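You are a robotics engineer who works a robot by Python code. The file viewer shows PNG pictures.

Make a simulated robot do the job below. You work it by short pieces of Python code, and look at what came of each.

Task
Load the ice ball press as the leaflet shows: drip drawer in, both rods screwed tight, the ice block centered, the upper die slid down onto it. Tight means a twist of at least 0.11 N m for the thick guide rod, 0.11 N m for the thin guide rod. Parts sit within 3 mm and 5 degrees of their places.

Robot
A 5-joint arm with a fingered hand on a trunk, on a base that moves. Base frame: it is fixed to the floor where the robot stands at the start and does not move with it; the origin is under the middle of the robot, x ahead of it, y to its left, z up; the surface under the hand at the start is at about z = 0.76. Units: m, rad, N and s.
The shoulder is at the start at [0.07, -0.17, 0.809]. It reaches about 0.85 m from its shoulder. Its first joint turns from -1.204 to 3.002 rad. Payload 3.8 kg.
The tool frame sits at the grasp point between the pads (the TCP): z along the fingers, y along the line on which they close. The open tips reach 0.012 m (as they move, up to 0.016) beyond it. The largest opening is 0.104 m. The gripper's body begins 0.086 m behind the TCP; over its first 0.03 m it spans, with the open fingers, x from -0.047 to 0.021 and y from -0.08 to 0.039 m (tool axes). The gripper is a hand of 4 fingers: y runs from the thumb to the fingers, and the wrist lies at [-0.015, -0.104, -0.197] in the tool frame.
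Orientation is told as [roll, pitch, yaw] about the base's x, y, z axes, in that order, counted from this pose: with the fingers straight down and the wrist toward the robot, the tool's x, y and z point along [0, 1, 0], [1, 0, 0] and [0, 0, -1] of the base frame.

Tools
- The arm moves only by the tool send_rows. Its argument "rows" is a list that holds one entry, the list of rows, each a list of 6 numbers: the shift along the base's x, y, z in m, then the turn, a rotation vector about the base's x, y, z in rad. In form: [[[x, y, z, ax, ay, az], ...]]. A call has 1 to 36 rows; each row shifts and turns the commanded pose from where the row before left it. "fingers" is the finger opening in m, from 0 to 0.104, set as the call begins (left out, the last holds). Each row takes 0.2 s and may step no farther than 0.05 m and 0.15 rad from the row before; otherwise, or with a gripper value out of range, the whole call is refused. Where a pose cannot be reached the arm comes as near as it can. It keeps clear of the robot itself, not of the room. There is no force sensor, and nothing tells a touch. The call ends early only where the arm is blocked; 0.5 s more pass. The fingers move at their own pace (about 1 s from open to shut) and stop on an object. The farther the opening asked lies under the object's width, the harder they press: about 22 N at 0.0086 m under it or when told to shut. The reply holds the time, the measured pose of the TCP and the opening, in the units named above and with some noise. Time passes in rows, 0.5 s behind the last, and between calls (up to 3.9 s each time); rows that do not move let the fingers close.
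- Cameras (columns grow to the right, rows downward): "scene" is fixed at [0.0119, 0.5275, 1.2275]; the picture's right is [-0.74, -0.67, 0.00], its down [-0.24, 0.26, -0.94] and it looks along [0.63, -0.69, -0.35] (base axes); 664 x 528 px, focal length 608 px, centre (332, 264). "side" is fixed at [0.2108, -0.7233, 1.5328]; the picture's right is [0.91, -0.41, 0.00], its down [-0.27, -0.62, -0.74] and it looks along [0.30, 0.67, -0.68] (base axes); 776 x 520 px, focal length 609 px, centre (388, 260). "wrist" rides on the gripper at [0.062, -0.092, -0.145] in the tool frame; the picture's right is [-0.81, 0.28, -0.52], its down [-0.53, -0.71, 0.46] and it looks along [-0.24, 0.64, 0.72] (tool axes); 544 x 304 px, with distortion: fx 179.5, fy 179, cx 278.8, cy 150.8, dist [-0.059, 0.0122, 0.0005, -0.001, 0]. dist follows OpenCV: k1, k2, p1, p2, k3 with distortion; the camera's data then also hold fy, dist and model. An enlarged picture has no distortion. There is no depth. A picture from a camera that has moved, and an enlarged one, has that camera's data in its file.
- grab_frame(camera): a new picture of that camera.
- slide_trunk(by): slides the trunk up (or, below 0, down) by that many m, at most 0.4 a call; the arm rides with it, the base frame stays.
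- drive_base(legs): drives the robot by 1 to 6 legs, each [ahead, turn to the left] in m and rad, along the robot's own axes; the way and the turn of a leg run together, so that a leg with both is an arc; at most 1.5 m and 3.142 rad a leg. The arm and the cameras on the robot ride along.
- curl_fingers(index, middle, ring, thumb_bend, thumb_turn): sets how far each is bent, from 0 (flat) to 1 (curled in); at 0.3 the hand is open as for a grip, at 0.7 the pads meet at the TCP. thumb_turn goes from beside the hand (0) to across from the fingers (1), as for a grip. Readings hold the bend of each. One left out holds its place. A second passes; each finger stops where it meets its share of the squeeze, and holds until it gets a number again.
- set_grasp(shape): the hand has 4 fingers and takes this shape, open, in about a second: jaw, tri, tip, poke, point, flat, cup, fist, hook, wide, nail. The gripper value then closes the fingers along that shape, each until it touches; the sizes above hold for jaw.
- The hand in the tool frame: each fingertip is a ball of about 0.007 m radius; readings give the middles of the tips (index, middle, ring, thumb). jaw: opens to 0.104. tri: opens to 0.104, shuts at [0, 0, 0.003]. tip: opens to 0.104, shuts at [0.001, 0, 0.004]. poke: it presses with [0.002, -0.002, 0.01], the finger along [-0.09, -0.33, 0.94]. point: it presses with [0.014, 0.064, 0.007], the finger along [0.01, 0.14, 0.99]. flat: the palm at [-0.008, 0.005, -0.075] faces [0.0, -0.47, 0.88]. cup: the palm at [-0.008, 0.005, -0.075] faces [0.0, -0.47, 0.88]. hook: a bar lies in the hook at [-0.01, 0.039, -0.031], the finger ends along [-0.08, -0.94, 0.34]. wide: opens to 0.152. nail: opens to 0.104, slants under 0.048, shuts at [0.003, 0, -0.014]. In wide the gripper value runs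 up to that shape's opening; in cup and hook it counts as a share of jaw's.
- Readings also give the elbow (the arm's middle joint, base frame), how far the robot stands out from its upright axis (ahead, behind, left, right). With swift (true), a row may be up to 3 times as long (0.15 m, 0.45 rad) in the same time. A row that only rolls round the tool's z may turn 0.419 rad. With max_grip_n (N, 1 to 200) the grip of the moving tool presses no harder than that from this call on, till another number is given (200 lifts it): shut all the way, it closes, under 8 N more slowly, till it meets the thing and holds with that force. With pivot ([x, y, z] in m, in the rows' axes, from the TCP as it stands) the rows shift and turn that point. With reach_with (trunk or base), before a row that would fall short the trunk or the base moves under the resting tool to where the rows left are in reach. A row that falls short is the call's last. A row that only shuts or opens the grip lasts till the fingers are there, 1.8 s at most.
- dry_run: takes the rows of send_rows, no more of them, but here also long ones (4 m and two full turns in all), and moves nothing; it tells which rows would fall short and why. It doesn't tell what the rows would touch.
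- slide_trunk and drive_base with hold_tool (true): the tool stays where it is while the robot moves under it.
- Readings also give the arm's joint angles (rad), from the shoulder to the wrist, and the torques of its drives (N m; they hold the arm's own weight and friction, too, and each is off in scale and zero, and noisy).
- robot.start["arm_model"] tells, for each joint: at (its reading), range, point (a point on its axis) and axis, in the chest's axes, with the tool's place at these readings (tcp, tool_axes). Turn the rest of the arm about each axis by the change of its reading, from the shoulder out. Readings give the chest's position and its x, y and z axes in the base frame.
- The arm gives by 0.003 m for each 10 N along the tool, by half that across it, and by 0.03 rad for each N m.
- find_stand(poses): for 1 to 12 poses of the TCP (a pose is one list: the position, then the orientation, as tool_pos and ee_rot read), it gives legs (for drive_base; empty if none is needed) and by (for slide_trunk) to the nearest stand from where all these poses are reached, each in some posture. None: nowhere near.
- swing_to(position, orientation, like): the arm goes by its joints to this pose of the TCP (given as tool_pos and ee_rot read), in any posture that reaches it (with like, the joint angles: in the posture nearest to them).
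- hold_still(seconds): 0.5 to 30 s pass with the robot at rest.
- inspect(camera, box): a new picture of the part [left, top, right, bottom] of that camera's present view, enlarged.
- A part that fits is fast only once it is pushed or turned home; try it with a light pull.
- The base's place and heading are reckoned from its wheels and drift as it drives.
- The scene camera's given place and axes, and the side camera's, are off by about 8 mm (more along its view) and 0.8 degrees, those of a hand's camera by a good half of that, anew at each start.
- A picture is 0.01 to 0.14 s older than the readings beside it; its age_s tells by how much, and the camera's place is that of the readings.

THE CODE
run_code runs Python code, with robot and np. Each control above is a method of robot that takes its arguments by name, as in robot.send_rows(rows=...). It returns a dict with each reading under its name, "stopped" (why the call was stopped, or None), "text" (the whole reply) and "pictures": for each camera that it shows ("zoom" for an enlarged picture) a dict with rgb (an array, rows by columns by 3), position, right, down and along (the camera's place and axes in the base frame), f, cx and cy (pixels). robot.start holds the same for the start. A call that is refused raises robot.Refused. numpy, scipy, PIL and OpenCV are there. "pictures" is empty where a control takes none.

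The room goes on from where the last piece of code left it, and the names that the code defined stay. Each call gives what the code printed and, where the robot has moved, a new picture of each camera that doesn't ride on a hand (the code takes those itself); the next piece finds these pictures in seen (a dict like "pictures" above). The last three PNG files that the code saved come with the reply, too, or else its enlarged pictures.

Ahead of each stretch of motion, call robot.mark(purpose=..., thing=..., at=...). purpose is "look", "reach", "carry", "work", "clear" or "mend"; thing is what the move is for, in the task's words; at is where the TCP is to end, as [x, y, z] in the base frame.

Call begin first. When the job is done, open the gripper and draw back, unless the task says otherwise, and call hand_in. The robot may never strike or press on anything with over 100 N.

Request:
begin()

```text
The code runs in /workdir/runs/start0.
clock: 0.0
tool_pos: [0.5946, -0.0658, 1.0625]
ee_rot: [0.001, -0.001, -0.001]
opening: 0.1036
shape: jaw
bend: [0.3, 0.3, 0.3, 0.3, 0.97]
fingertips: [[0.0062, 0.0585, 0.0029], [-0.011, 0.0587, 0.0038], [-0.0274, 0.0589, -0.0001], [0.0003, -0.0591, 0.0021]]
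joint angles: [2.217, -0.147, 0.0, 0.382, 0.0, -1.951, 0.147]
joint torques: [16.33, 2.72, 0.84, 5.23, -0.19, 0.64, 0.09]
elbow: [0.3242, -0.1171, 1.0326]
trunk travel left (down, up): [-0.261, 0.679]
robot x, y, heading: [0.001, -0.0027, 0.0]
stands out: [0.671, 0.272, 0.309, 0.309]
chest position: [-0.0001, -0.0006, 0.8102]
chest axes: [[1.0, 0.0, 0.0], [0.0, 1.0, 0.0001], [0.0, -0.0001, 1.0]]
at 0 s; pictures: scene, side
```

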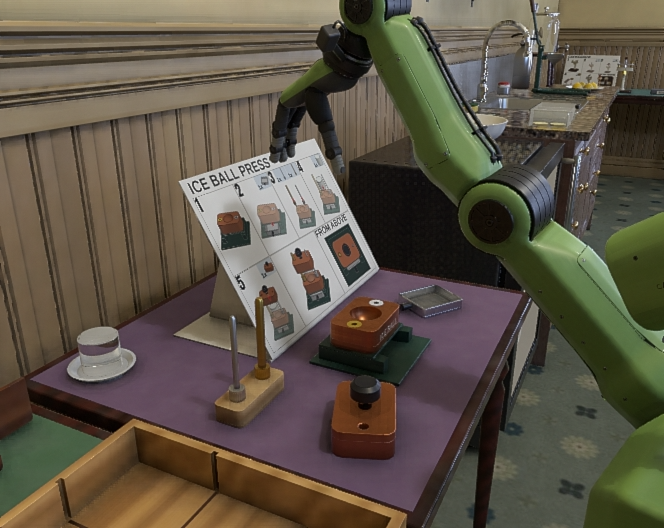

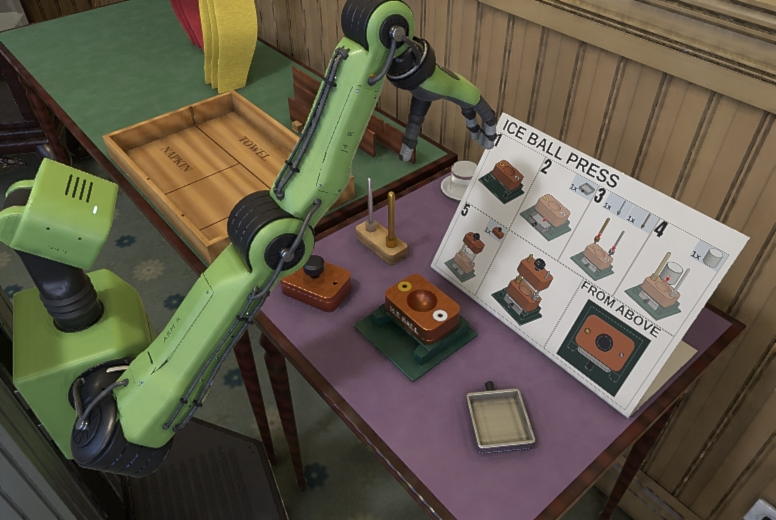

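```python
import numpy as np, cv2
from PIL import Image
print(robot.start.keys())
print(robot.start['arm_model'])
def save(p,name):
    Image.fromarray(p['rgb']).save(name)
def insp(cam,box,name=None):
    r=robot.inspect(camera=cam,box=box)
    p=r['pictures']['zoom']
    if name: save(p,name)
    return p
a=insp('side',[430,100,760,420],'a.png')
print({k:v for k,v in a.items() if k!='rgb'}, a['rgb'].shape)
b=insp('side',[470,140,630,290],'b.png')
c=insp('side',[570,170,740,330],'c.png')
```

```text
dict_keys(['stopped', 'text', 'clock', 'tool_pos', 'ee_rot', 'opening', 'shape', 'bend', 'fingertips', 'joint angles', 'joint torques', 'elbow', 'trunk travel left (down, up)', 'robot x, y, heading', 'stands out', 'chest position', 'chest axes', 'pictures', 'arm_model'])
{'at': [2.2157, -0.14696, 0.0, 0.38153, 0.0, -1.95163, 0.14696], 'range': [[-1.15192, 2.96706], [-0.40143, 2.56563], [0.0, 0.0], [0.03491, 2.51327], [0.0, 0.0], [-2.00713, 2.00713], [-3.00197, 3.00197]], 'point': [[0.07, -0.1003, 0.0001], [0.07, -0.1695, 0.0001], [0.1505, -0.1546, 0.0607], [0.3205, -0.1198, 0.2257], [0.392, -0.1058, 0.2873], [0.4903, -0.0796, 0.4511], [0.5234, -0.0796, 0.4072]], 'axis': [[0.0, -1.0, 0.0001], [0.6012, -0.0001, -0.7991], [0.0, 0.0, 0.0], [0.117, -0.9892, 0.0881], [0.0, 0.0, 0.0], [0.117, -0.9892, 0.0881], [0.6018, 0.0, -0.7987]], 'slides': [False, False, False, False, False, False, False], 'tcp': [0.5947, -0.0646, 0.2538], 'tool_axes': [[-0.0001, 1.0, -0.0001], [1.0, 0.0001, 0.0], [0.0, -0.0001, -1.0]]}
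{'position': array([ 0.2108, -0.7233,  1.5328]), 'right': array([ 0.9137, -0.4065,  0.    ]), 'down': array([-0.2749, -0.6178, -0.7367]), 'along': array([ 0.2995,  0.6731, -0.6762]), 'f': 989.9, 'cx': 145.5, 'cy': 260.0, 'age_s': 0.089} (520, 776, 3)
at 0 s; pictures: a.png, b.png, c.png
```

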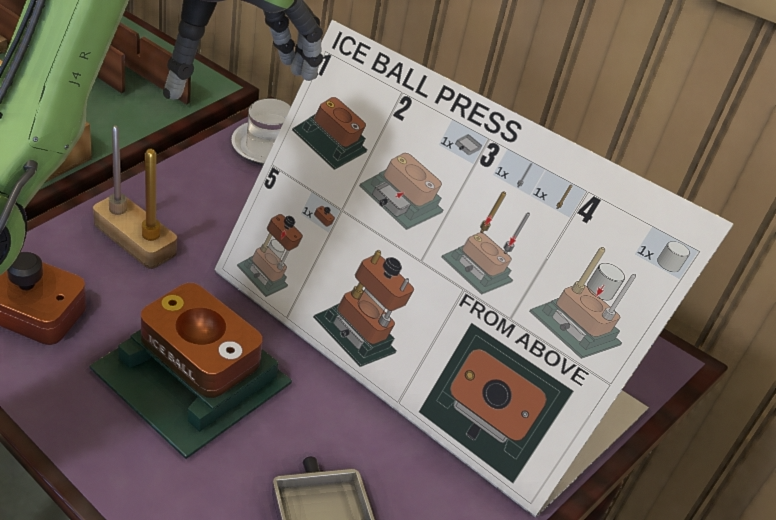

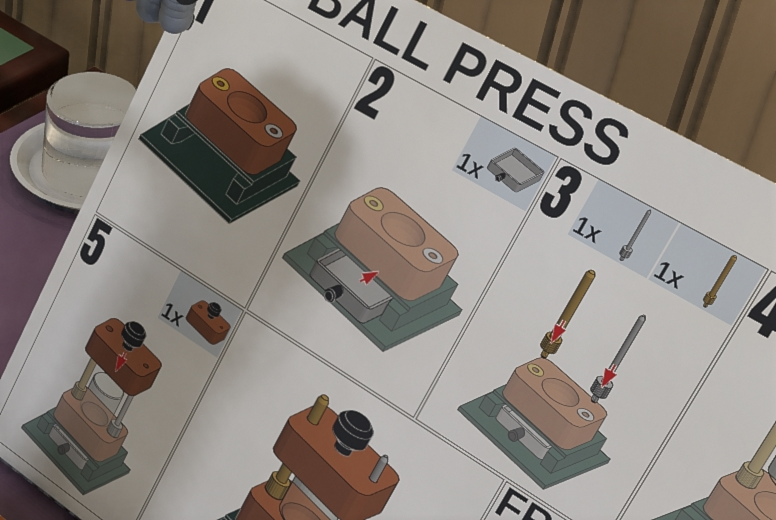

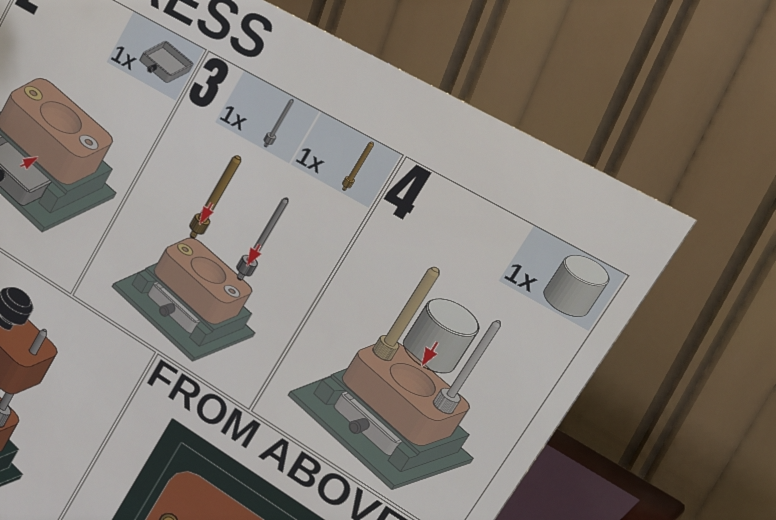

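```python
a=insp('side',[480,240,680,400],'a.png')
b=insp('side',[345,260,485,390],'b.png')
c=insp('scene',[300,280,440,390],'c.png')
```

```text
at 0 s; pictures: a.png, b.png, c.png
```

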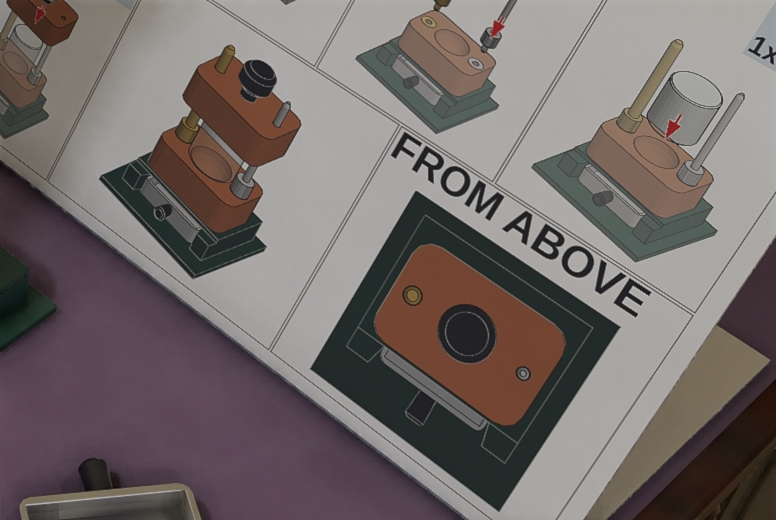

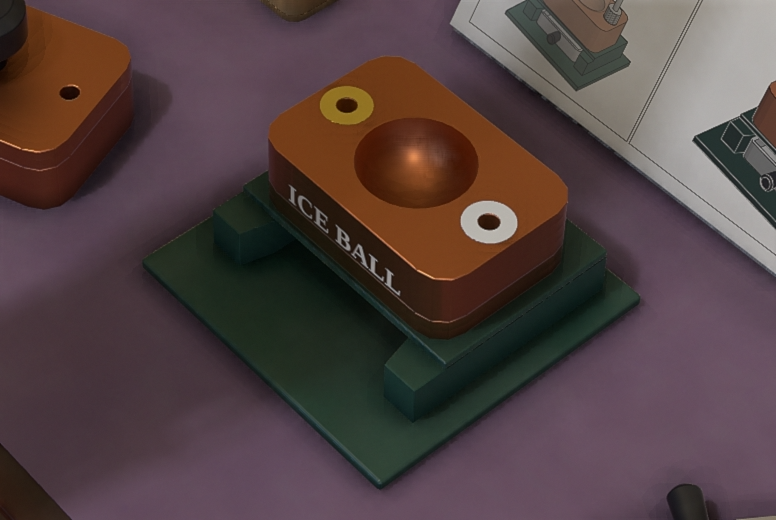

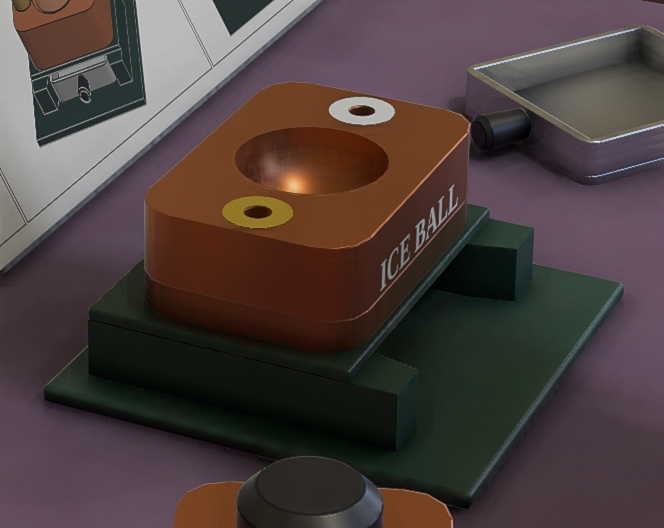

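```python
a=insp('side',[440,370,570,460],'a.png')
b=insp('scene',[180,290,330,435],'b.png')
c=insp('scene',[305,365,425,465],'c.png')
```

```text
at 0 s; pictures: a.png, b.png, c.png
```

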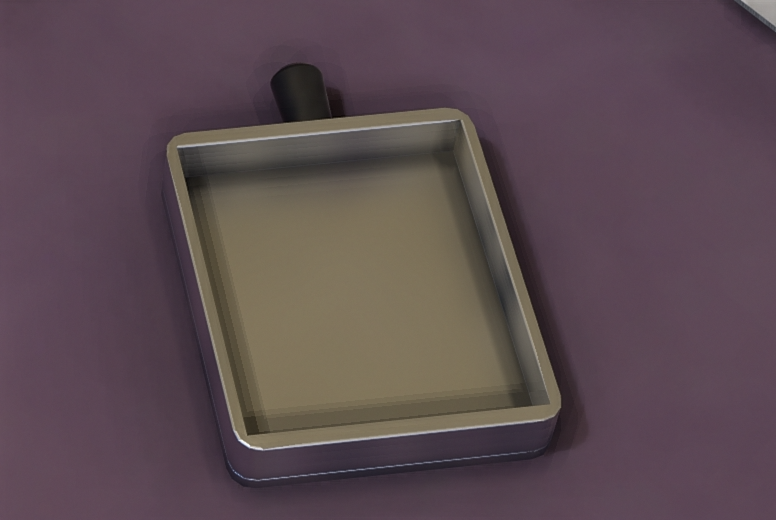

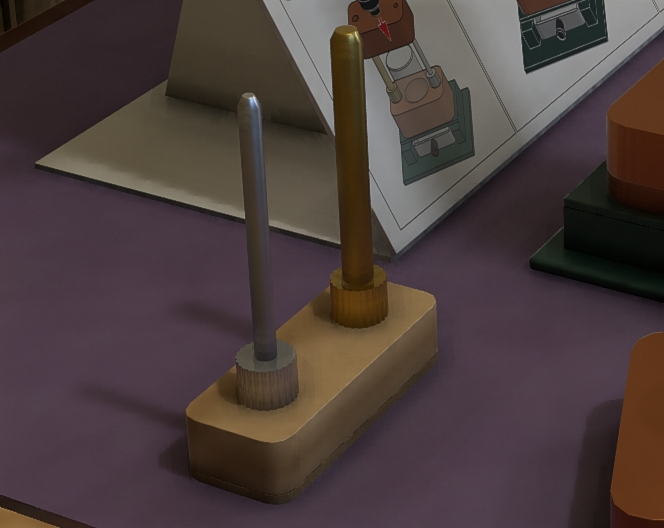

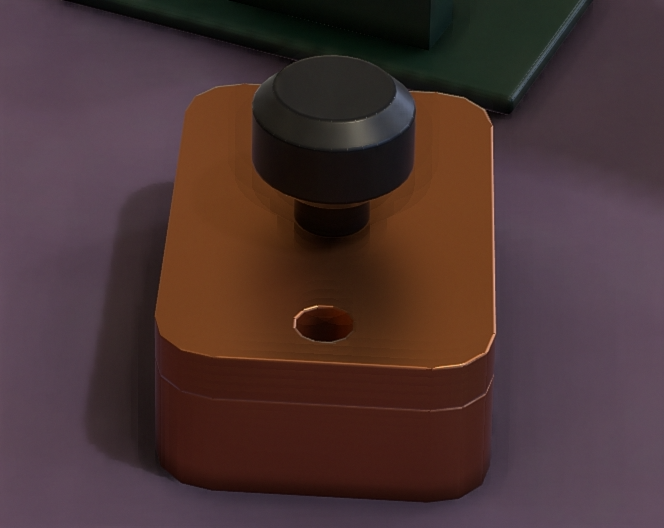

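```python
a=insp('scene',[50,310,150,395],'a.png')
b=insp('side',[265,160,425,320],'b.png')
w=robot.grab_frame(camera='wrist')['pictures']['wrist']
Image.fromarray(w['rgb']).resize((1088,608),Image.LANCZOS).save('c.png')
print({k:v for k,v in w.items() if k!='rgb'})
print({k:v for k,v in robot.start['pictures']['scene'].items() if k!='rgb'})
```

```text
{'position': array([ 0.5028, -0.0029,  1.2061]), 'right': array([ 0.2771, -0.8101,  0.5167]), 'down': array([-0.714 , -0.5335, -0.4535]), 'along': array([ 0.643 , -0.2432, -0.7262]), 'f': 179.5, 'cx': 278.8, 'cy': 150.8, 'fy': 179.0, 'dist': array([-0.059 ,  0.0122,  0.0005, -0.001 ,  0.    ]), 'model': 'radial', 'age_s': 0.029}
{'position': array([0.0119, 0.5275, 1.2275]), 'right': array([-0.7391, -0.6736,  0.    ]), 'down': array([-0.2363,  0.2592, -0.9365]), 'along': array([ 0.6308, -0.6921, -0.3507]), 'f': 608.0, 'cx': 332.0, 'cy': 264.0, 'age_s': 0.056}
at 0 s; pictures: a.png, b.png, c.png
```

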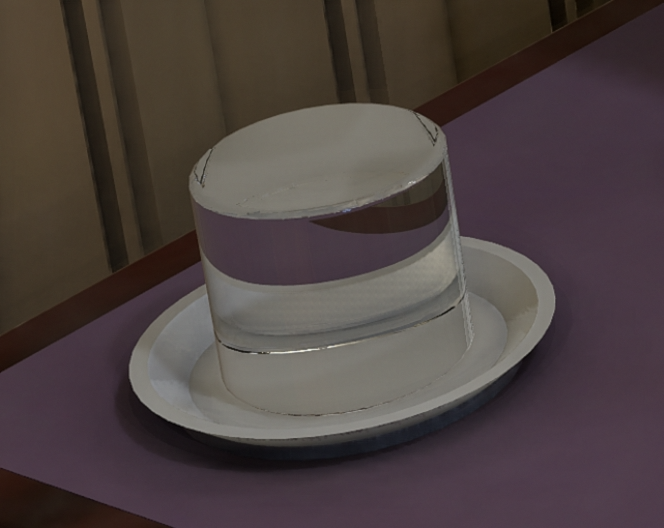

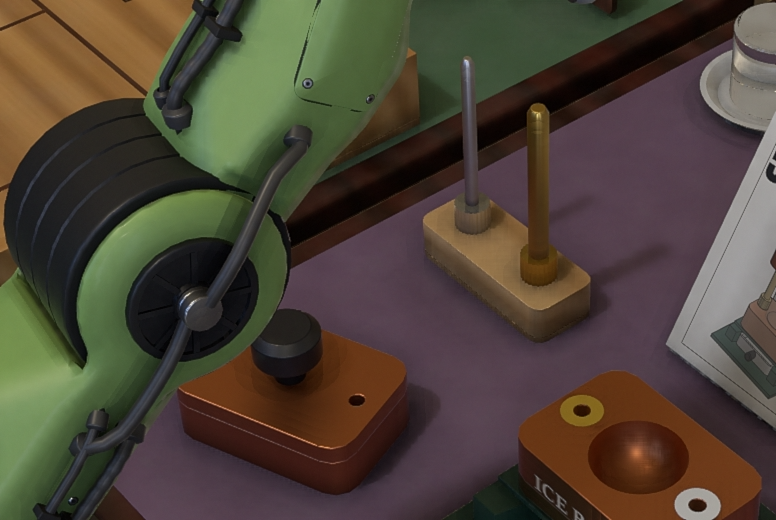

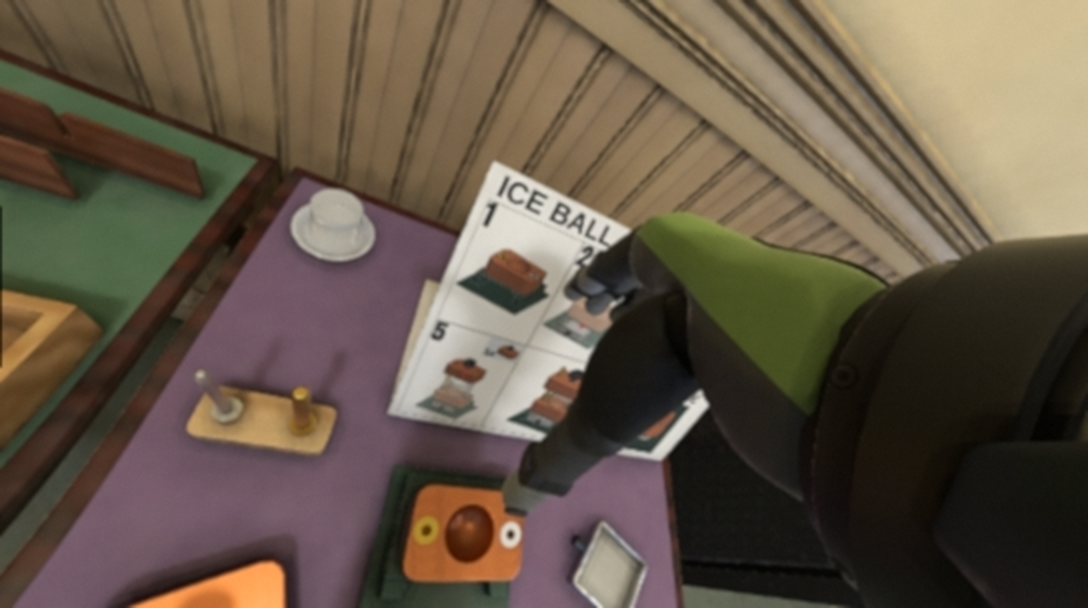

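```python
from scipy.spatial.transform import Rotation as Rot
from scipy.optimize import least_squares
np.set_printoptions(precision=4,suppress=True,linewidth=150)
def ray(p,u,v):
    if 'dist' in p and p.get('dist') is not None:
        K=np.array([[p['f'],0,p['cx']],[0,p.get('fy',p['f']),p['cy']],[0,0,1.]])
        x,y=cv2.undistortPointsIter(np.array([[[u,v]]],float),K,np.array(p['dist'],float),None,None,(3,100,1e-9))[0,0]
    else:
        x=(u-p['cx'])/p['f'];y=(v-p['cy'])/p['f']
    d=np.array(p['along'])+x*np.array(p['right'])+y*np.array(p['down'])
    return np.array(p['position']),d/np.linalg.norm(d)
def onz(p,u,v,z):
    o,d=ray(p,u,v);return o+d*(z-o[2])/d[2]
def tri(*obs):
    A=np.zeros((3,3));b=np.zeros(3);R=[ray(*o) for o in obs]
    for o,d in R:
        M=np.eye(3)-np.outer(d,d);A+=M;b+=M@o
    X=np.linalg.solve(A,b)
    return X,[round(1000*np.linalg.norm(np.cross(X-o,d)),1) for o,d in R]
def cam(p): return {k:v for k,v in p.items() if k!='rgb'}
Z={}
Z['side_press']=insp('side',[345,260,485,390])
Z['scene_press']=insp('scene',[300,280,440,390])
Z['side_drawer']=insp('side',[440,370,570,460])
Z['scene_rods']=insp('scene',[180,290,330,435])
Z['scene_die']=insp('scene',[305,365,425,465])
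Z['scene_ice']=insp('scene',[50,310,150,395])
Z['side_rods']=insp('side',[265,160,425,320])
for k in Z: print(k,Z[k]['f'],Z[k]['cx'],Z[k]['cy'])
print('gold',tri((Z['side_press'],346.5,105),(Z['scene_press'],258,211.5),(w,213,265)))
print('white',tri((Z['side_press'],489,221.5),(Z['scene_press'],362,110.5),(w,255.5,267)))
print('gold',tri((Z['side_press'],346.5,105),(Z['scene_press'],258,211.5)))
print('white',tri((Z['side_press'],489,221.5),(Z['scene_press'],362,110.5)))
print('thick top',tri((Z['side_rods'],538.5,106),(Z['scene_rods'],346,29)))
print('thin top',tri((Z['side_rods'],468,58),(Z['scene_rods'],249,95)))
print('knob top',tri((Z['side_rods'],287,328),(Z['scene_die'],334,88)))
print('plate FL',tri((Z['side_press'],143,263),(Z['scene_press'],468,497)))
print('plate FR',tri((Z['side_press'],381,483),(Z['scene_press'],623,284)))
Image.new('RGB',(8,8)).save('a.png')
Z['scene_drawer']=insp('scene',[390,275,475,330],'a.png')
Z['side_ice']=insp('side',[425,150,505,210],'b.png')
```

```text
side_press 2436.6 280.0 0.0
scene_press 2883.7 151.8 -72.7
side_drawer 3519.6 -288.0 -635.6
scene_rods 2214.0 612.4 -94.7
scene_die 3210.3 157.8 -533.3
scene_ice 3776.9 1773.1 -285.7
side_rods 1979.8 527.8 325.0
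gold (array([ 0.525 , -0.0905,  0.8309]), [np.float64(4.0), np.float64(4.8), np.float64(1.3)])
white (array([ 0.5484, -0.1705,  0.8309]), [np.float64(4.1), np.float64(4.5), np.float64(0.5)])
gold (array([ 0.5254, -0.0894,  0.8304]), [np.float64(4.4), np.float64(4.4)])
white (array([ 0.5487, -0.1703,  0.8307]), [np.float64(4.3), np.float64(4.3)])
thick top (array([0.5659, 0.0571, 0.908 ]), [np.float64(3.2), np.float64(3.2)])
thin top (array([0.5492, 0.1143, 0.9074]), [np.float64(3.4), np.float64(3.4)])
knob top (array([0.4094, 0.0259, 0.8331]), [np.float64(4.6), np.float64(4.6)])
plate FL (array([ 0.4367, -0.0835,  0.7682]), [np.float64(5.0), np.float64(5.0)])
plate FR (array([ 0.4777, -0.2256,  0.7699]), [np.float64(4.4), np.float64(4.4)])
at 0 s; pictures: a.png, b.png
```

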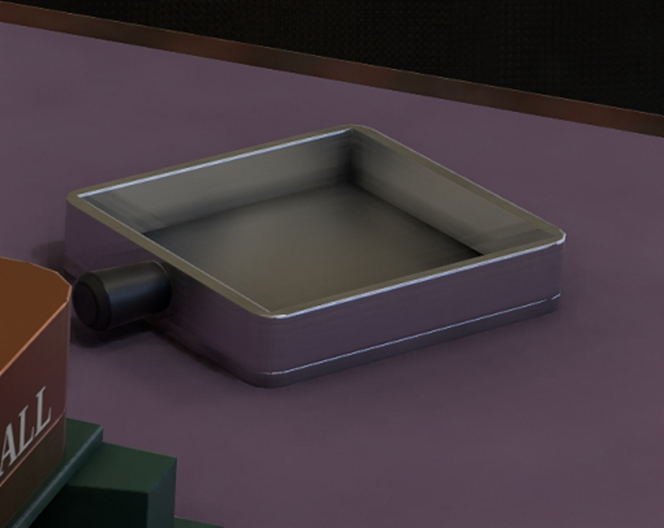

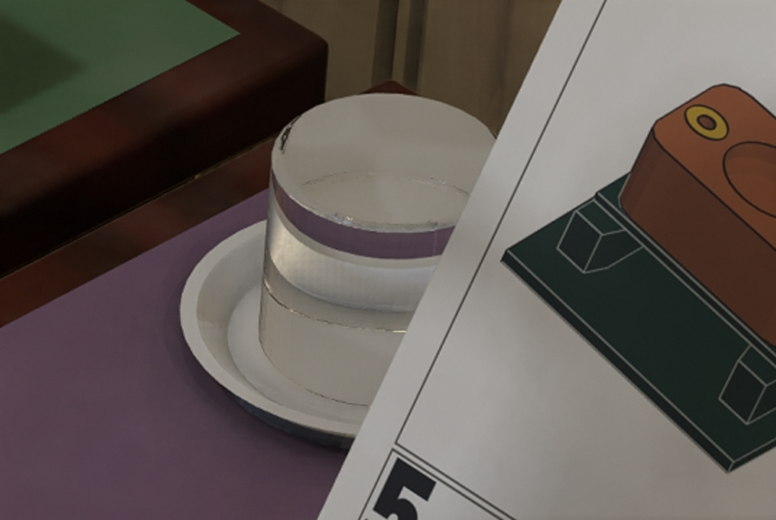

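```python
R0=np.array([[0,1,0],[1,0,0],[0,0,-1.]]).T
def Rtool(rpy): return Rot.from_euler('xyz',rpy).as_matrix()@R0
def proj(p,X):
    X=np.atleast_2d(X)-np.array(p['position'])
    z=X@np.array(p['along']);x=X@np.array(p['right'])/z;y=X@np.array(p['down'])/z
    if p.get('dist') is not None:
        k1,k2,p1,p2,k3=p['dist'];r2=x*x+y*y;g=1+k1*r2+k2*r2*r2+k3*r2**3
        x,y=x*g+2*p1*x*y+p2*(r2+2*x*x),y*g+p1*(r2+2*y*y)+2*p2*x*y
    return np.c_[p['cx']+p['f']*x,p['cy']+p.get('fy',p['f'])*y]
def tips(r): return np.array(r['tool_pos'])+np.array(r['fingertips'])@Rtool(r['ee_rot']).T
def draw(p,pts,name,rad=None,col=(255,0,0)):
    im=p['rgb'].copy()
    for X in np.atleast_2d(pts):
        u,v=proj(p,X)[0]
        cv2.drawMarker(im,(int(round(u)),int(round(v))),col,cv2.MARKER_CROSS,7,1)
        if rad:
            rr=rad*p['f']/((X-p['position'])@p['along'])
            cv2.circle(im,(int(u*16),int(v*16)),int(rr*16),col,1,cv2.LINE_AA,4)
    Image.fromarray(im).save(name)
r0=robot.start
Z['scene_hand0']=insp('scene',[255,100,365,188])
Z['side_hand0']=insp('side',[385,85,515,172])
draw(Z['scene_hand0'],tips(r0),'a.png',0.007)
draw(Z['side_hand0'],tips(r0),'b.png',0.007)
Z['wrist0']=insp('wrist',[180,100,400,304])
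draw(Z['wrist0'],tips(r0),'c.png',0.007)
print(cam(Z['wrist0']))
```

```text
{'position': array([ 0.5028, -0.0029,  1.2061]), 'right': array([ 0.2771, -0.8101,  0.5167]), 'down': array([-0.714 , -0.5335, -0.4535]), 'along': array([ 0.643 , -0.2432, -0.7262]), 'f': 255.8, 'cx': 254.0, 'cy': 74.9, 'age_s': 0.029}
at 0 s; pictures: a.png, b.png, c.png
```

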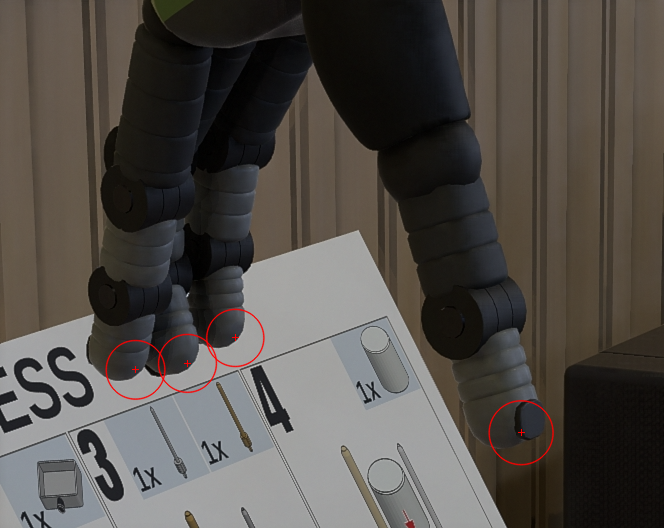

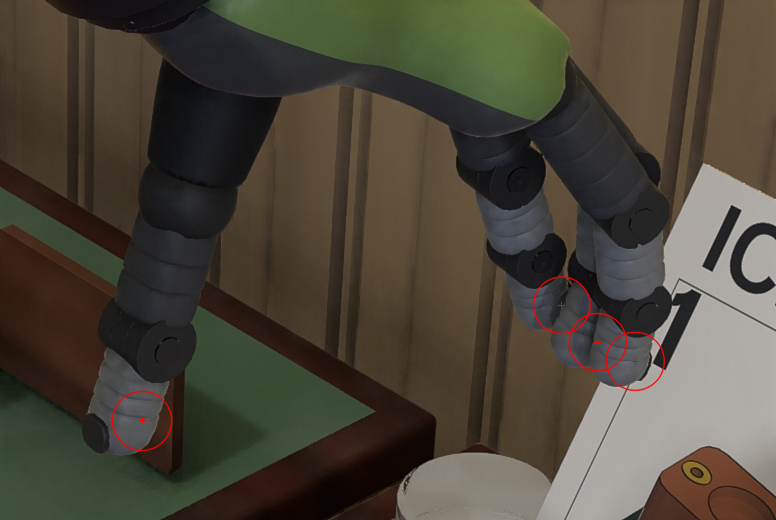

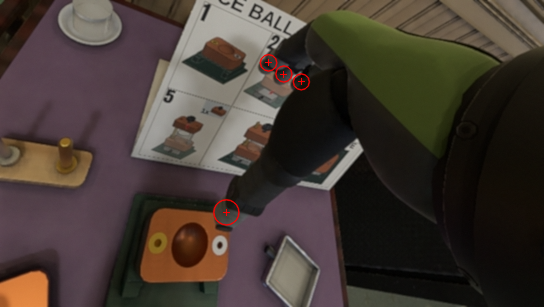

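```python
AM=robot.start['arm_model']
at=np.array(AM['at']);rng=np.array(AM['range']);PT=np.array(AM['point']);AX=np.array(AM['axis'])
act=[0,1,3,5,6]
def fk(q,chest=np.array([0,0,0.8102]),head=0.,full=False):
    R=np.eye(3);t=np.zeros(3);pts=[]
    for i in range(7):
        pts.append(R@PT[i]+t)
        if i in act:
            Ri=Rot.from_rotvec(AX[i]/np.linalg.norm(AX[i])*(q[i]-at[i])).as_matrix()
            t=R@(PT[i]-Ri@PT[i])+t;R=R@Ri
    Rb=Rot.from_euler('z',head).as_matrix()
    P=Rb@(R@np.array(AM['tcp'])+t)+chest;Rt=Rb@R@np.array(AM['tool_axes']).T
    if full: return P,Rt,np.array(pts)@Rb.T+chest
    return P,Rt
print(fk(r0['joint angles'],np.array(r0['chest position'])))
def ik(P,Rt,q0=None,base=(0,0,0),n=1,seed=0):
    rs=np.random.RandomState(seed);sols=[]
    lo=np.r_[rng[act,0],0.8102-0.261];hi=np.r_[rng[act,1],0.8102+0.679]
    def f(x):
        q=np.zeros(7);q[act]=x[:5];p,R=fk(q,np.array([base[0],base[1],x[5]]),base[2])
        return np.r_[p-P,0.2*Rot.from_matrix(R@Rt.T).as_rotvec()]
    for k in range(n):
        x0=(np.r_[at[act],0.81] if q0 is None else np.array(q0)) if k==0 else lo+(hi-lo)*rs.rand(6)
        s=least_squares(f,np.clip(x0,lo+1e-6,hi-1e-6),bounds=(lo,hi))
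        e=np.linalg.norm(s.fun)
        if n==1: return s.x,e
        if e<1e-4 and not any(np.abs(s.x-y).max()<1e-2 for y in sols): sols.append(s.x)
    return sols
for name,P in [('drawer',[0.5,-0.35,0.78]),('gold',[0.525,-0.09,0.85]),('white',[0.548,-0.17,0.85]),('rod',[0.566,0.057,0.85]),('ice',[0.77,0.16,0.8]),('die',[0.41,0.026,0.82])]:
    print(name)
    for yaw in [-2.0,-1.5,-1.0,-0.5,0,0.3,0.6,1.0,1.5,2.0]:
        print('  ',yaw,ik(np.array(P),Rtool([0,0,yaw]),n=6))
```

```text
(array([ 0.5944, -0.0651,  1.0649]), array([[-0.0002,  1.    ,  0.0024],
       [ 1.    ,  0.0002,  0.    ],
       [ 0.    ,  0.0024, -1.    ]]))
drawer
   -2.0 []
   -1.5 []
   -1.0 []
   -0.5 [array([ 0.0888,  0.3298,  1.3016, -0.8292,  0.5661,  1.3689])]
   0 [array([-0.9252,  2.3097,  1.9412, -0.3704,  2.3099,  1.1134])]
   0.3 [array([-0.8118,  2.2119,  1.8794, -0.0848,  1.982 ,  1.0853])]
   0.6 [array([-0.752 ,  2.1937,  1.7783,  0.2242,  1.7401,  1.059 ])]
   1.0 [array([-0.6839,  2.2558,  1.6135,  0.6701,  1.5011,  1.0006]), array([-0.3085,  2.4888,  1.257 ,  1.2996,  1.8486,  0.7207])]
   1.5 []
   2.0 []
gold
   -2.0 []
   -1.5 []
   -1.0 []
   -0.5 []
   0 []
   0.3 []
   0.6 []
   1.0 []
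   1.5 []
   2.0 []
white
   -2.0 []
   -1.5 []
   -1.0 []
   -0.5 []
   0 []
   0.3 []
   0.6 []
   1.0 []
   1.5 []
   2.0 []
rod
   -2.0 []
   -1.5 []
   -1.0 []
   -0.5 []
   0 [array([ 2.2161, -0.3526,  0.3978, -1.9683,  0.3527,  0.612 ])]
   0.3 []
   0.6 []
   1.0 []
   1.5 []
   2.0 []
ice
   -2.0 []
   -1.5 []
   -1.0 []
   -0.5 []
   0 []
   0.3 []
   0.6 []
   1.0 []
   1.5 []
   2.0 []
die
   -2.0 []
   -1.5 []
   -1.0 []
   -0.5 []
   0 []
   0.3 []
   0.6 []
   1.0 []
   1.5 []
   2.0 []
at 0 s; pictures: none, as the robot has not moved
```

```python
P0=np.array(r0['tool_pos'])
for name,P in [('drawer',[0.5,-0.35,0.80]),('gold',[0.525,-0.09,0.85]),('white',[0.548,-0.17,0.85]),('rod',[0.566,0.057,0.85]),('ice',[0.77,0.16,0.8]),('die',[0.41,0.026,0.82])]:
    d=np.array(P)-P0
    r=robot.dry_run(rows=[[[*d,0,0,0]]])
    print(name,r['text'])
    try:
        r=robot.find_stand(poses=[[*P,0,0,0]]);print('   ',r['text'])
    except Exception as e: print(e)
print(r.keys())
print(robot.start['text'])
```

```text
drawer would fall short: row 1 (row 1: joint 4 at its end (1 is at the shoulder); short by 0.391 m and 0.0 rad; no clear posture reaches the last pose from here; with reach_with the robot looks for a place from which the rows are in reach)
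fingertips at the last pose, as now bent (base frame): [[0.558, -0.343, 0.797], [0.559, -0.36, 0.796], [0.559, -0.377, 0.8], [0.441, -0.349, 0.798]]
    legs: [[0.0, -1.571], [0.075, 0.0], [0.0, 1.571]]
by: 0.3
gold would fall short: row 1 (row 1: joint 4 at its end (1 is at the shoulder); short by 0.22 m and 0.0 rad; no clear posture reaches the last pose from here; with reach_with the robot looks for a place from which the rows are in reach)
fingertips at the last pose, as now bent (base frame): [[0.583, -0.083, 0.847], [0.584, -0.1, 0.846], [0.584, -0.117, 0.85], [0.466, -0.089, 0.848]]
    legs: [[0.0, 0.262]]
by: 0.4
white would fall short: row 1 (row 1: joint 4 at its end (1 is at the shoulder); short by 0.234 m and 0.0 rad; no clear posture reaches the last pose from here; with reach_with the robot looks for a place from which the rows are in reach)
fingertips at the last pose, as now bent (base frame): [[0.606, -0.163, 0.847], [0.607, -0.18, 0.846], [0.607, -0.197, 0.85], [0.489, -0.169, 0.848]]
    legs: [[0.0, -1.571], [0.075, 0.0], [0.0, 1.833]]
by: 0.5
rod would fall short: row 1 (row 1: joint 4 at its end (1 is at the shoulder); short by 0.236 m and 0.017 rad; no clear posture reaches the last pose from here; with reach_with the robot looks for a place from which the rows are in reach)
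fingertips at the last pose, as now bent (base frame): [[0.624, 0.064, 0.847], [0.625, 0.047, 0.846], [0.625, 0.03, 0.85], [0.507, 0.058, 0.848]]
    legs: [[0.0, -1.374], [-0.3824, 0.0], [0.0, 1.635]]
by: 0.4
ice would fall short: row 1 (row 1: the arm is stretched; short by 0.352 m and 0.0 rad; no clear posture reaches the last pose from here; with reach_with the robot looks for a place from which the rows are in reach)
fingertips at the last pose, as now bent (base frame): [[0.828, 0.167, 0.797], [0.829, 0.15, 0.796], [0.829, 0.133, 0.8], [0.711, 0.161, 0.798]]
    legs: [[0.0, 1.047]]
by: 0.0
die would fall short: row 1 (row 1: joint 4 at its end (1 is at the shoulder); short by 0.313 m and 0.0 rad; no clear posture reaches the last pose from here; with reach_with the robot looks for a place from which the rows are in reach)
fingertips at the last pose, as now bent (base frame): [[0.468, 0.033, 0.817], [0.469, 0.016, 0.816], [0.469, -0.001, 0.82], [0.351, 0.027, 0.818]]
    legs: None
by: None
dict_keys(['stopped', 'text', 'legs', 'by', 'pictures'])
clock: 0.0
tool_pos: [0.5946, -0.0658, 1.0625]
ee_rot: [0.001, -0.001, -0.001]
opening: 0.1036
shape: jaw
bend: [0.3, 0.3, 0.3, 0.3, 0.97]
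fingertips: [[0.0062, 0.0585, 0.0029], [-0.011, 0.0587, 0.0038], [-0.0274, 0.0589, -0.0001], [0.0003, -0.0591, 0.0021]]
joint angles: [2.217, -0.147, 0.0, 0.382, 0.0, -1.951, 0.147]
joint torques: [16.33, 2.72, 0.84, 5.23, -0.19, 0.64, 0.09]
elbow: [0.3242, -0.1171, 1.0326]
trunk travel left (down, up): [-0.261, 0.679]
robot x, y, heading: [0.001, -0.0027, 0.0]
stands out: [0.671, 0.272, 0.309, 0.309]
chest position: [-0.0001, -0.0006, 0.8102]
chest axes: [[1.0, 0.0, 0.0], [0.0, 1.0, 0.0001], [0.0, -0.0001, 1.0]]
at 0 s; pictures: scene, side
```

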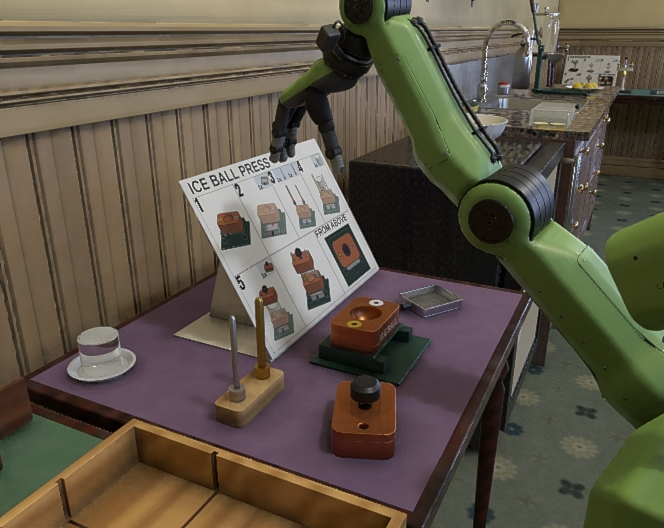

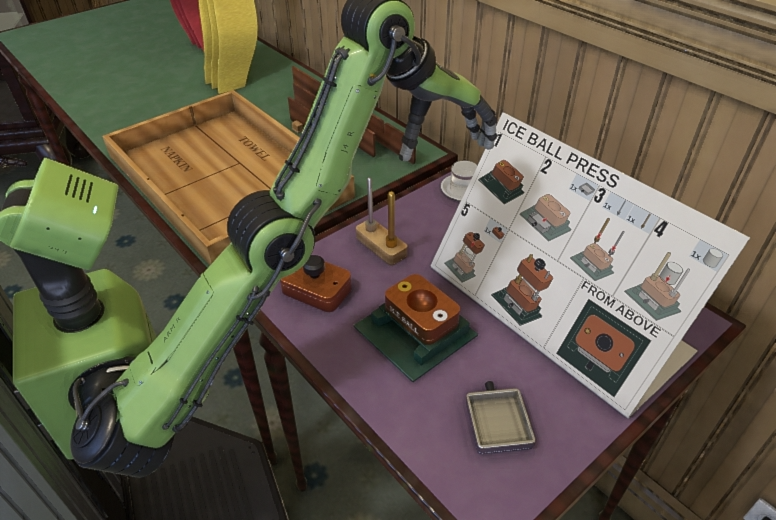

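```python
def dr(row,**k):
    t=robot.dry_run(rows=[row if isinstance(row[0],(list,tuple)) else [row]],**k)['text']
    return t.split('\n')[0]
for ax in range(6):
    for d in ([0.01,0.03,0.06,0.1,0.2,-0.01,-0.03,-0.06,-0.1,-0.2] if ax<3 else [0.03,0.1,0.3,-0.03,-0.1,-0.3]):
        row=[0]*6;row[ax]=d
        print(ax,d,dr(row)[:200])
```

```text
0 0.01 would fall short: row 1 (row 1: the arm is stretched; short by 0.006 m and 0.0 rad; no clear posture reaches the last pose from here; with reach_with the robot looks for a place from which the rows ar
0 0.03 would fall short: row 1 (row 1: the arm is stretched; short by 0.026 m and 0.0 rad; no clear posture reaches the last pose from here; with reach_with the robot looks for a place from which the rows ar
0 0.06 would fall short: row 1 (row 1: the arm is stretched; short by 0.056 m and 0.0 rad; no clear posture reaches the last pose from here; with reach_with the robot looks for a place from which the rows ar
0 0.1 would fall short: row 1 (row 1: the arm is stretched; short by 0.096 m and 0.0 rad; no clear posture reaches the last pose from here; with reach_with the robot looks for a place from which the rows ar
0 0.2 would fall short: row 1 (row 1: the arm is stretched; short by 0.196 m and 0.0 rad; no clear posture reaches the last pose from here; with reach_with the robot looks for a place from which the rows ar
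0 -0.01 would fall short: row 1 (row 1: joint 4 at its end (1 is at the shoulder); short by 0.003 m and 0.0 rad; no clear posture reaches the last pose from here; with reach_with the robot looks for a place f
0 -0.03 would fall short: row 1 (row 1: joint 4 at its end (1 is at the shoulder); short by 0.023 m and 0.0 rad; no clear posture reaches the last pose from here; with reach_with the robot looks for a place f
0 -0.06 would fall short: row 1 (row 1: joint 4 at its end (1 is at the shoulder); short by 0.053 m and 0.0 rad; no clear posture reaches the last pose from here; with reach_with the robot looks for a place f
0 -0.1 would fall short: row 1 (row 1: joint 4 at its end (1 is at the shoulder); short by 0.093 m and 0.0 rad; no clear posture reaches the last pose from here; with reach_with the robot looks for a place f
0 -0.2 would fall short: row 1 (row 1: joint 4 at its end (1 is at the shoulder); short by 0.193 m and 0.0 rad; no clear posture reaches the last pose from here; with reach_with the robot looks for a place f
1 0.01 every row is in reach
1 0.03 would fall short: row 1 (row 1: the arm is stretched; short by 0.01 m and 0.0 rad; no clear posture reaches the last pose from here; with reach_with the robot looks for a place from which the rows are
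1 0.06 would fall short: row 1 (row 1: the arm is stretched; short by 0.04 m and 0.0 rad; no clear posture reaches the last pose from here; with reach_with the robot looks for a place from which the rows are
1 0.1 would fall short: row 1 (row 1: the arm is stretched; short by 0.075 m and 0.0 rad; no clear posture reaches the last pose from here; with reach_with the robot looks for a place from which the rows ar
1 0.2 would fall short: row 1 (row 1: the arm is stretched; short by 0.175 m and 0.0 rad; no clear posture reaches the last pose from here; with reach_with the robot looks for a place from which the rows ar
1 -0.01 every row is in reach
1 -0.03 every row is in reach
1 -0.06 every row is in reach
1 -0.1 every row is in reach
1 -0.2 every row is in reach
2 0.01 would fall short: row 1 (row 1: the arm is stretched; short by 0.007 m and 0.0 rad; no clear posture reaches the last pose from here; with reach_with the robot looks for a place from which the rows ar
2 0.03 would fall short: row 1 (row 1: the arm is stretched; short by 0.027 m and 0.0 rad; no clear posture reaches the last pose from here; with reach_with the robot looks for a place from which the rows ar
2 0.06 would fall short: row 1 (row 1: the arm is stretched; short by 0.057 m and 0.0 rad; no clear posture reaches the last pose from here; with reach_with the robot looks for a place from which the rows ar
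2 0.1 would fall short: row 1 (row 1: the arm is stretched; short by 0.098 m and 0.0 rad; the last pose is in reach with the trunk moved by 0.1 m; with reach_with the robot looks for a place from which the 
2 0.2 would fall short: row 1 (row 1: the arm is stretched; short by 0.198 m and 0.0 rad; the last pose is in reach with the trunk moved by 0.2 m; with reach_with the robot looks for a place from which the 
2 -0.01 every row is in reach
2 -0.03 would fall short: row 1 (row 1: joint 4 at its end (1 is at the shoulder); short by 0.021 m and 0.017 rad; no clear posture reaches the last pose from here; with reach_with the robot looks for a place
2 -0.06 would fall short: row 1 (row 1: joint 4 at its end (1 is at the shoulder); short by 0.051 m and 0.017 rad; no clear posture reaches the last pose from here; with reach_with the robot looks for a place
2 -0.1 would fall short: row 1 (row 1: joint 4 at its end (1 is at the shoulder); short by 0.091 m and 0.017 rad; the last pose is in reach with the trunk moved by -0.1 m; with reach_with the robot looks for
2 -0.2 would fall short: row 1 (row 1: joint 4 at its end (1 is at the shoulder); short by 0.191 m and 0.017 rad; the last pose is in reach with the trunk moved by -0.2 m; with reach_with the robot looks for
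3 0.03 every row is in reach
3 0.1 would fall short: row 1 (row 1: joint 4 at its end (1 is at the shoulder); short by 0.002 m and 0.07 rad; no clear posture reaches the last pose from here; with reach_with the robot looks for a place 
3 0.3 would fall short: row 1 (row 1: joint 4 at its end (1 is at the shoulder); short by 0.002 m and 0.279 rad; no clear posture reaches the last pose from here; with reach_with the robot looks for a place
3 -0.03 every row is in reach
3 -0.1 would fall short: row 1 (row 1: joint 3 at its end (1 is at the shoulder); short by 0.001 m and 0.07 rad; no clear posture reaches the last pose from here; with reach_with the robot looks for a place 
3 -0.3 would fall short: row 1 (row 1: joint 3 at its end (1 is at the shoulder); short by 0.001 m and 0.262 rad; no clear posture reaches the last pose from here; with reach_with the robot looks for a place
4 0.03 every row is in reach
4 0.1 would fall short: row 1 (row 1: the arm is stretched; short by 0.001 m and 0.087 rad; no clear posture reaches the last pose from here; with reach_with the robot looks for a place from which the rows 
4 0.3 would fall short: row 1 (row 1: the arm is stretched; short by 0.001 m and 0.297 rad; no clear posture reaches the last pose from here; with reach_with the robot looks for a place from which the rows 
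4 -0.03 every row is in reach
4 -0.1 would fall short: row 1 (row 1: joint 4 at its end (1 is at the shoulder); short by 0.002 m and 0.052 rad; no clear posture reaches the last pose from here; with reach_with the robot looks for a place
4 -0.3 would fall short: row 1 (row 1: joint 4 at its end (1 is at the shoulder); short by 0.002 m and 0.262 rad; no clear posture reaches the last pose from here; with reach_with the robot looks for a place
5 0.03 every row is in reach
5 0.1 would fall short: row 1 (row 1: joint 4 at its end (1 is at the shoulder); short by 0.001 m and 0.087 rad; no clear posture reaches the last pose from here; with reach_with the robot looks for a place
5 0.3 would fall short: row 1 (row 1: joint 4 at its end (1 is at the shoulder); short by 0.001 m and 0.297 rad; the last pose is in reach with the trunk moved by 0.45 m; with reach_with the robot looks for
5 -0.03 every row is in reach
5 -0.1 every row is in reach
5 -0.3 would fall short: row 1 (row 1: joint 3 at its end (1 is at the shoulder); short by 0.002 m and 0.227 rad; no clear posture reaches the last pose from here; with reach_with the robot looks for a place
at 0 s; pictures: scene, side
```

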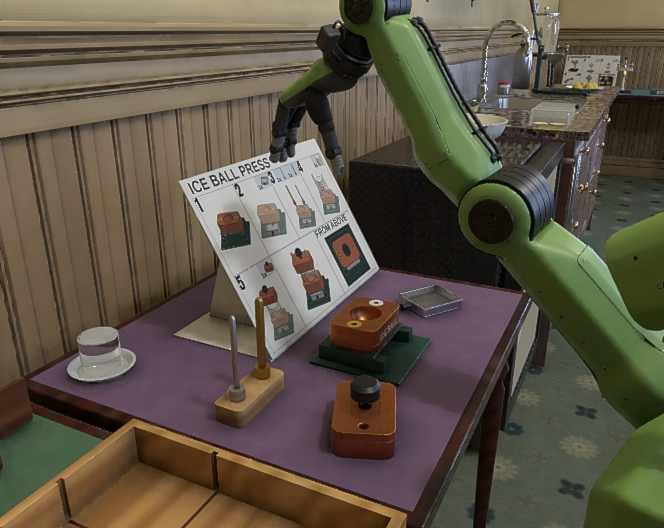

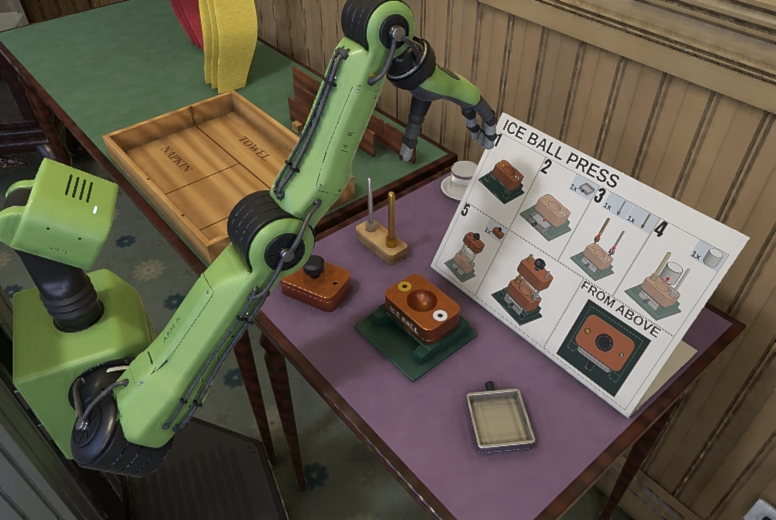

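```python
SC=cam(robot.start['pictures']['scene']);SD=cam(robot.start['pictures']['side'])
print('leaflet TL',tri((SD,503,112),(SC,179,180)))
print('leaflet TR',tri((SD,749,238),(SC,314,139)))
print('leaflet BL',tri((SD,431,266),(SC,273,360)))
print('leaflet BR',tri((SD,627,417),(SC,380,269)))
for n,(c,u,v) in dict(tabFR=(SC,531,293),tabFL=(SC,420,528),tabBL=(SC,22,378),s1=(SD,255,318),s2=(SD,450,520),s3=(SD,745,324),s4=(SD,540,520)).items():
    print(n,onz(c,u,v,0.763))
for n,(u,v) in dict(b1=(272,463),b2=(240,412),b3=(284,520),leg1=(303,490),leg2=(275,462)).items():
    print(n,onz(SD,u,v,0.0),onz(SD,u,v,0.2),onz(SD,u,v,0.3))
d,s=Z['side_drawer'],Z['scene_drawer']
ci=[tri((d,177,148),(s,270,315)),tri((d,461,120),(s,78,196)),tri((d,550,405),(s,353,128))]
print(ci)
print('knob end',tri((d,296,78),(s,88,301)))
for u,v in [(177,148),(461,120),(550,405),(247,435)]: print(onz(d,u,v,0.785))
print('ice top',tri((Z['side_ice'],386,160),(Z['scene_ice'],318,160)))
a=insp('side',[0,260,390,520],'a.png')
b=insp('scene',[380,300,664,528],'b.png')
```

```text
leaflet TL (array([0.7587, 0.0351, 1.0304]), [np.float64(2.6), np.float64(2.6)])
leaflet TR (array([ 0.8752, -0.3683,  1.0296]), [np.float64(3.4), np.float64(3.4)])
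leaflet BL (array([ 0.6172, -0.0084,  0.7702]), [np.float64(3.1), np.float64(3.1)])
leaflet BR (array([ 0.7293, -0.4109,  0.7734]), [np.float64(3.2), np.float64(3.2)])
tabFR [ 0.4555 -0.5301  0.763 ]
tabFL [0.2702 0.1122 0.763 ]
tabBL [0.8621 0.2627 0.763 ]
s1 [0.287  0.0018 0.763 ]
s2 [ 0.4246 -0.4373  0.763 ]
s3 [ 1.0342 -0.3454  0.763 ]
s4 [ 0.5295 -0.484   0.763 ]
b1 [0.2672 0.1825 0.    ] [0.2598 0.0643 0.2   ] [0.2562 0.0052 0.3   ]
b2 [0.2267 0.3776 0.    ] [0.2246 0.234  0.2   ] [0.2236 0.1622 0.3   ]
b3 [0.2513 0.0176 0.    ] [ 0.246  -0.0791  0.2   ] [ 0.2434 -0.1274  0.3   ]
leg1 [0.3204 0.0743 0.    ] [ 0.3061 -0.0298  0.2   ] [ 0.2989 -0.0818  0.3   ]
leg2 [0.2755 0.182  0.    ] [0.2671 0.0639 0.2   ] [0.2629 0.0048 0.3   ]
[(array([ 0.5359, -0.2907,  0.7827]), [np.float64(4.4), np.float64(4.4)]), (array([ 0.6057, -0.3134,  0.7839]), [np.float64(4.2), np.float64(4.2)]), (array([ 0.5805, -0.3915,  0.7842]), [np.float64(4.5), np.float64(4.5)])]
knob end (array([ 0.5779, -0.2805,  0.7764]), [np.float64(4.6), np.float64(4.6)])
[ 0.5303 -0.2945  0.785 ]
[ 0.6006 -0.3164  0.785 ]
[ 0.5753 -0.394   0.785 ]
[ 0.5055 -0.3716  0.785 ]
ice top (array([0.7853, 0.1761, 0.8233]), [np.float64(2.1), np.float64(2.1)])
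at 0 s; pictures: a.png, b.png
```

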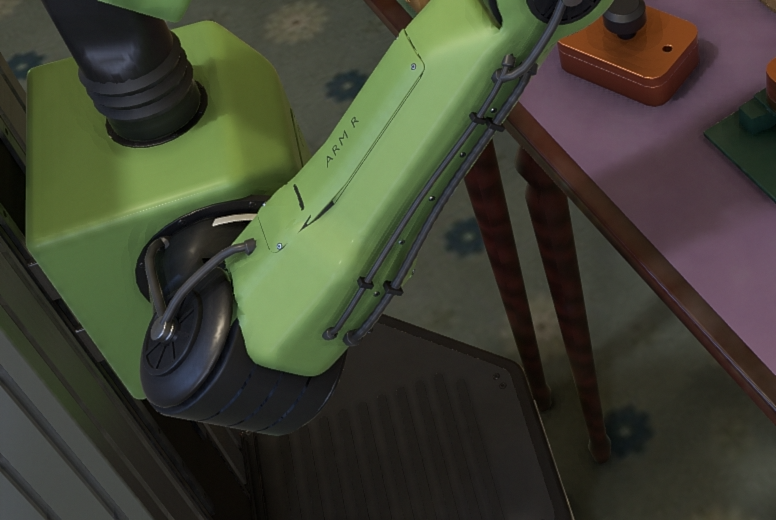

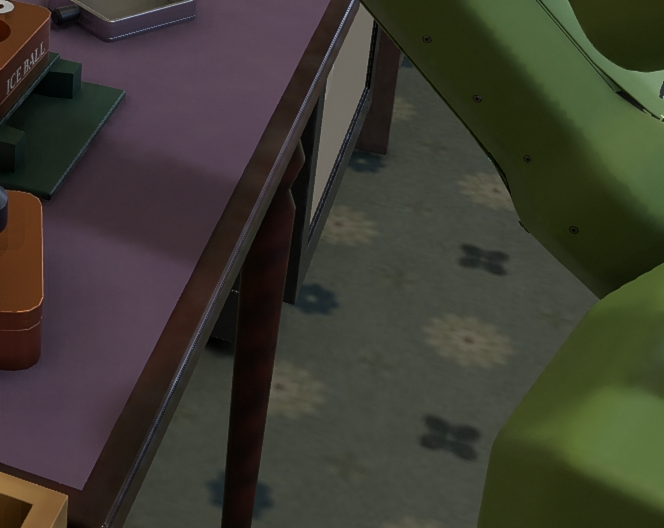

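```python
def RV(ax,a): return Rot.from_rotvec(np.array(ax)/np.linalg.norm(ax)*a).as_matrix()
def Rz(a): return RV([0,0,1.],a)
P_,R_,pts_=fk(np.zeros(7),np.zeros(3),0,True)
print(P_,R_,pts_)
Sh=np.array([0.07,-0.1695,0.0001])
Wt=np.array(AM['tool_axes'])@(PT[5]-np.array(AM['tcp']));At=np.array(AM['tool_axes'])@AX[6];print(Wt,At)
E0=pts_[3]-Sh;F0=pts_[5]-pts_[3]
print(E0,F0)
def Ry_(a): # rotation about -y, vectorised
    c,s=np.cos(a),np.sin(a);z=np.zeros_like(a);o=np.ones_like(a)
    return np.stack([np.stack([c,z,-s],-1),np.stack([z,o,z],-1),np.stack([s,z,c],-1)],-2)
for i,q in [(1,[0,0.3,0,0,0,0,0]),(6,[0,0,0,0,0,0,0.3]),(5,[0,0,0,0,0,0.3,0])]:
    print(i,Rot.from_matrix(fk(q)[1]@R_.T).as_rotvec())
```

```text
[ 0.0348 -0.1546 -0.8433] [[-0.0001  0.7987 -0.6017]
 [ 1.     -0.     -0.0002]
 [-0.0002 -0.6017 -0.7987]] [[ 0.07   -0.1003  0.0001]
 [ 0.07   -0.1695  0.0001]
 [ 0.07   -0.1695 -0.1017]
 [ 0.0997 -0.1696 -0.3393]
 [ 0.0701 -0.1695 -0.43  ]
 [ 0.0701 -0.1696 -0.6229]
 [ 0.0701 -0.1696 -0.6778]]
[-0.015  -0.1044 -0.1973] [0.     0.6018 0.7987]
[ 0.0297 -0.0001 -0.3394] [-0.0296  0.     -0.2835]
1 [-0.3 -0.  -0. ]
6 [ 0.     -0.0001 -0.3   ]
5 [-0.  -0.3  0. ]
at 0 s; pictures: none, as the robot has not moved
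```

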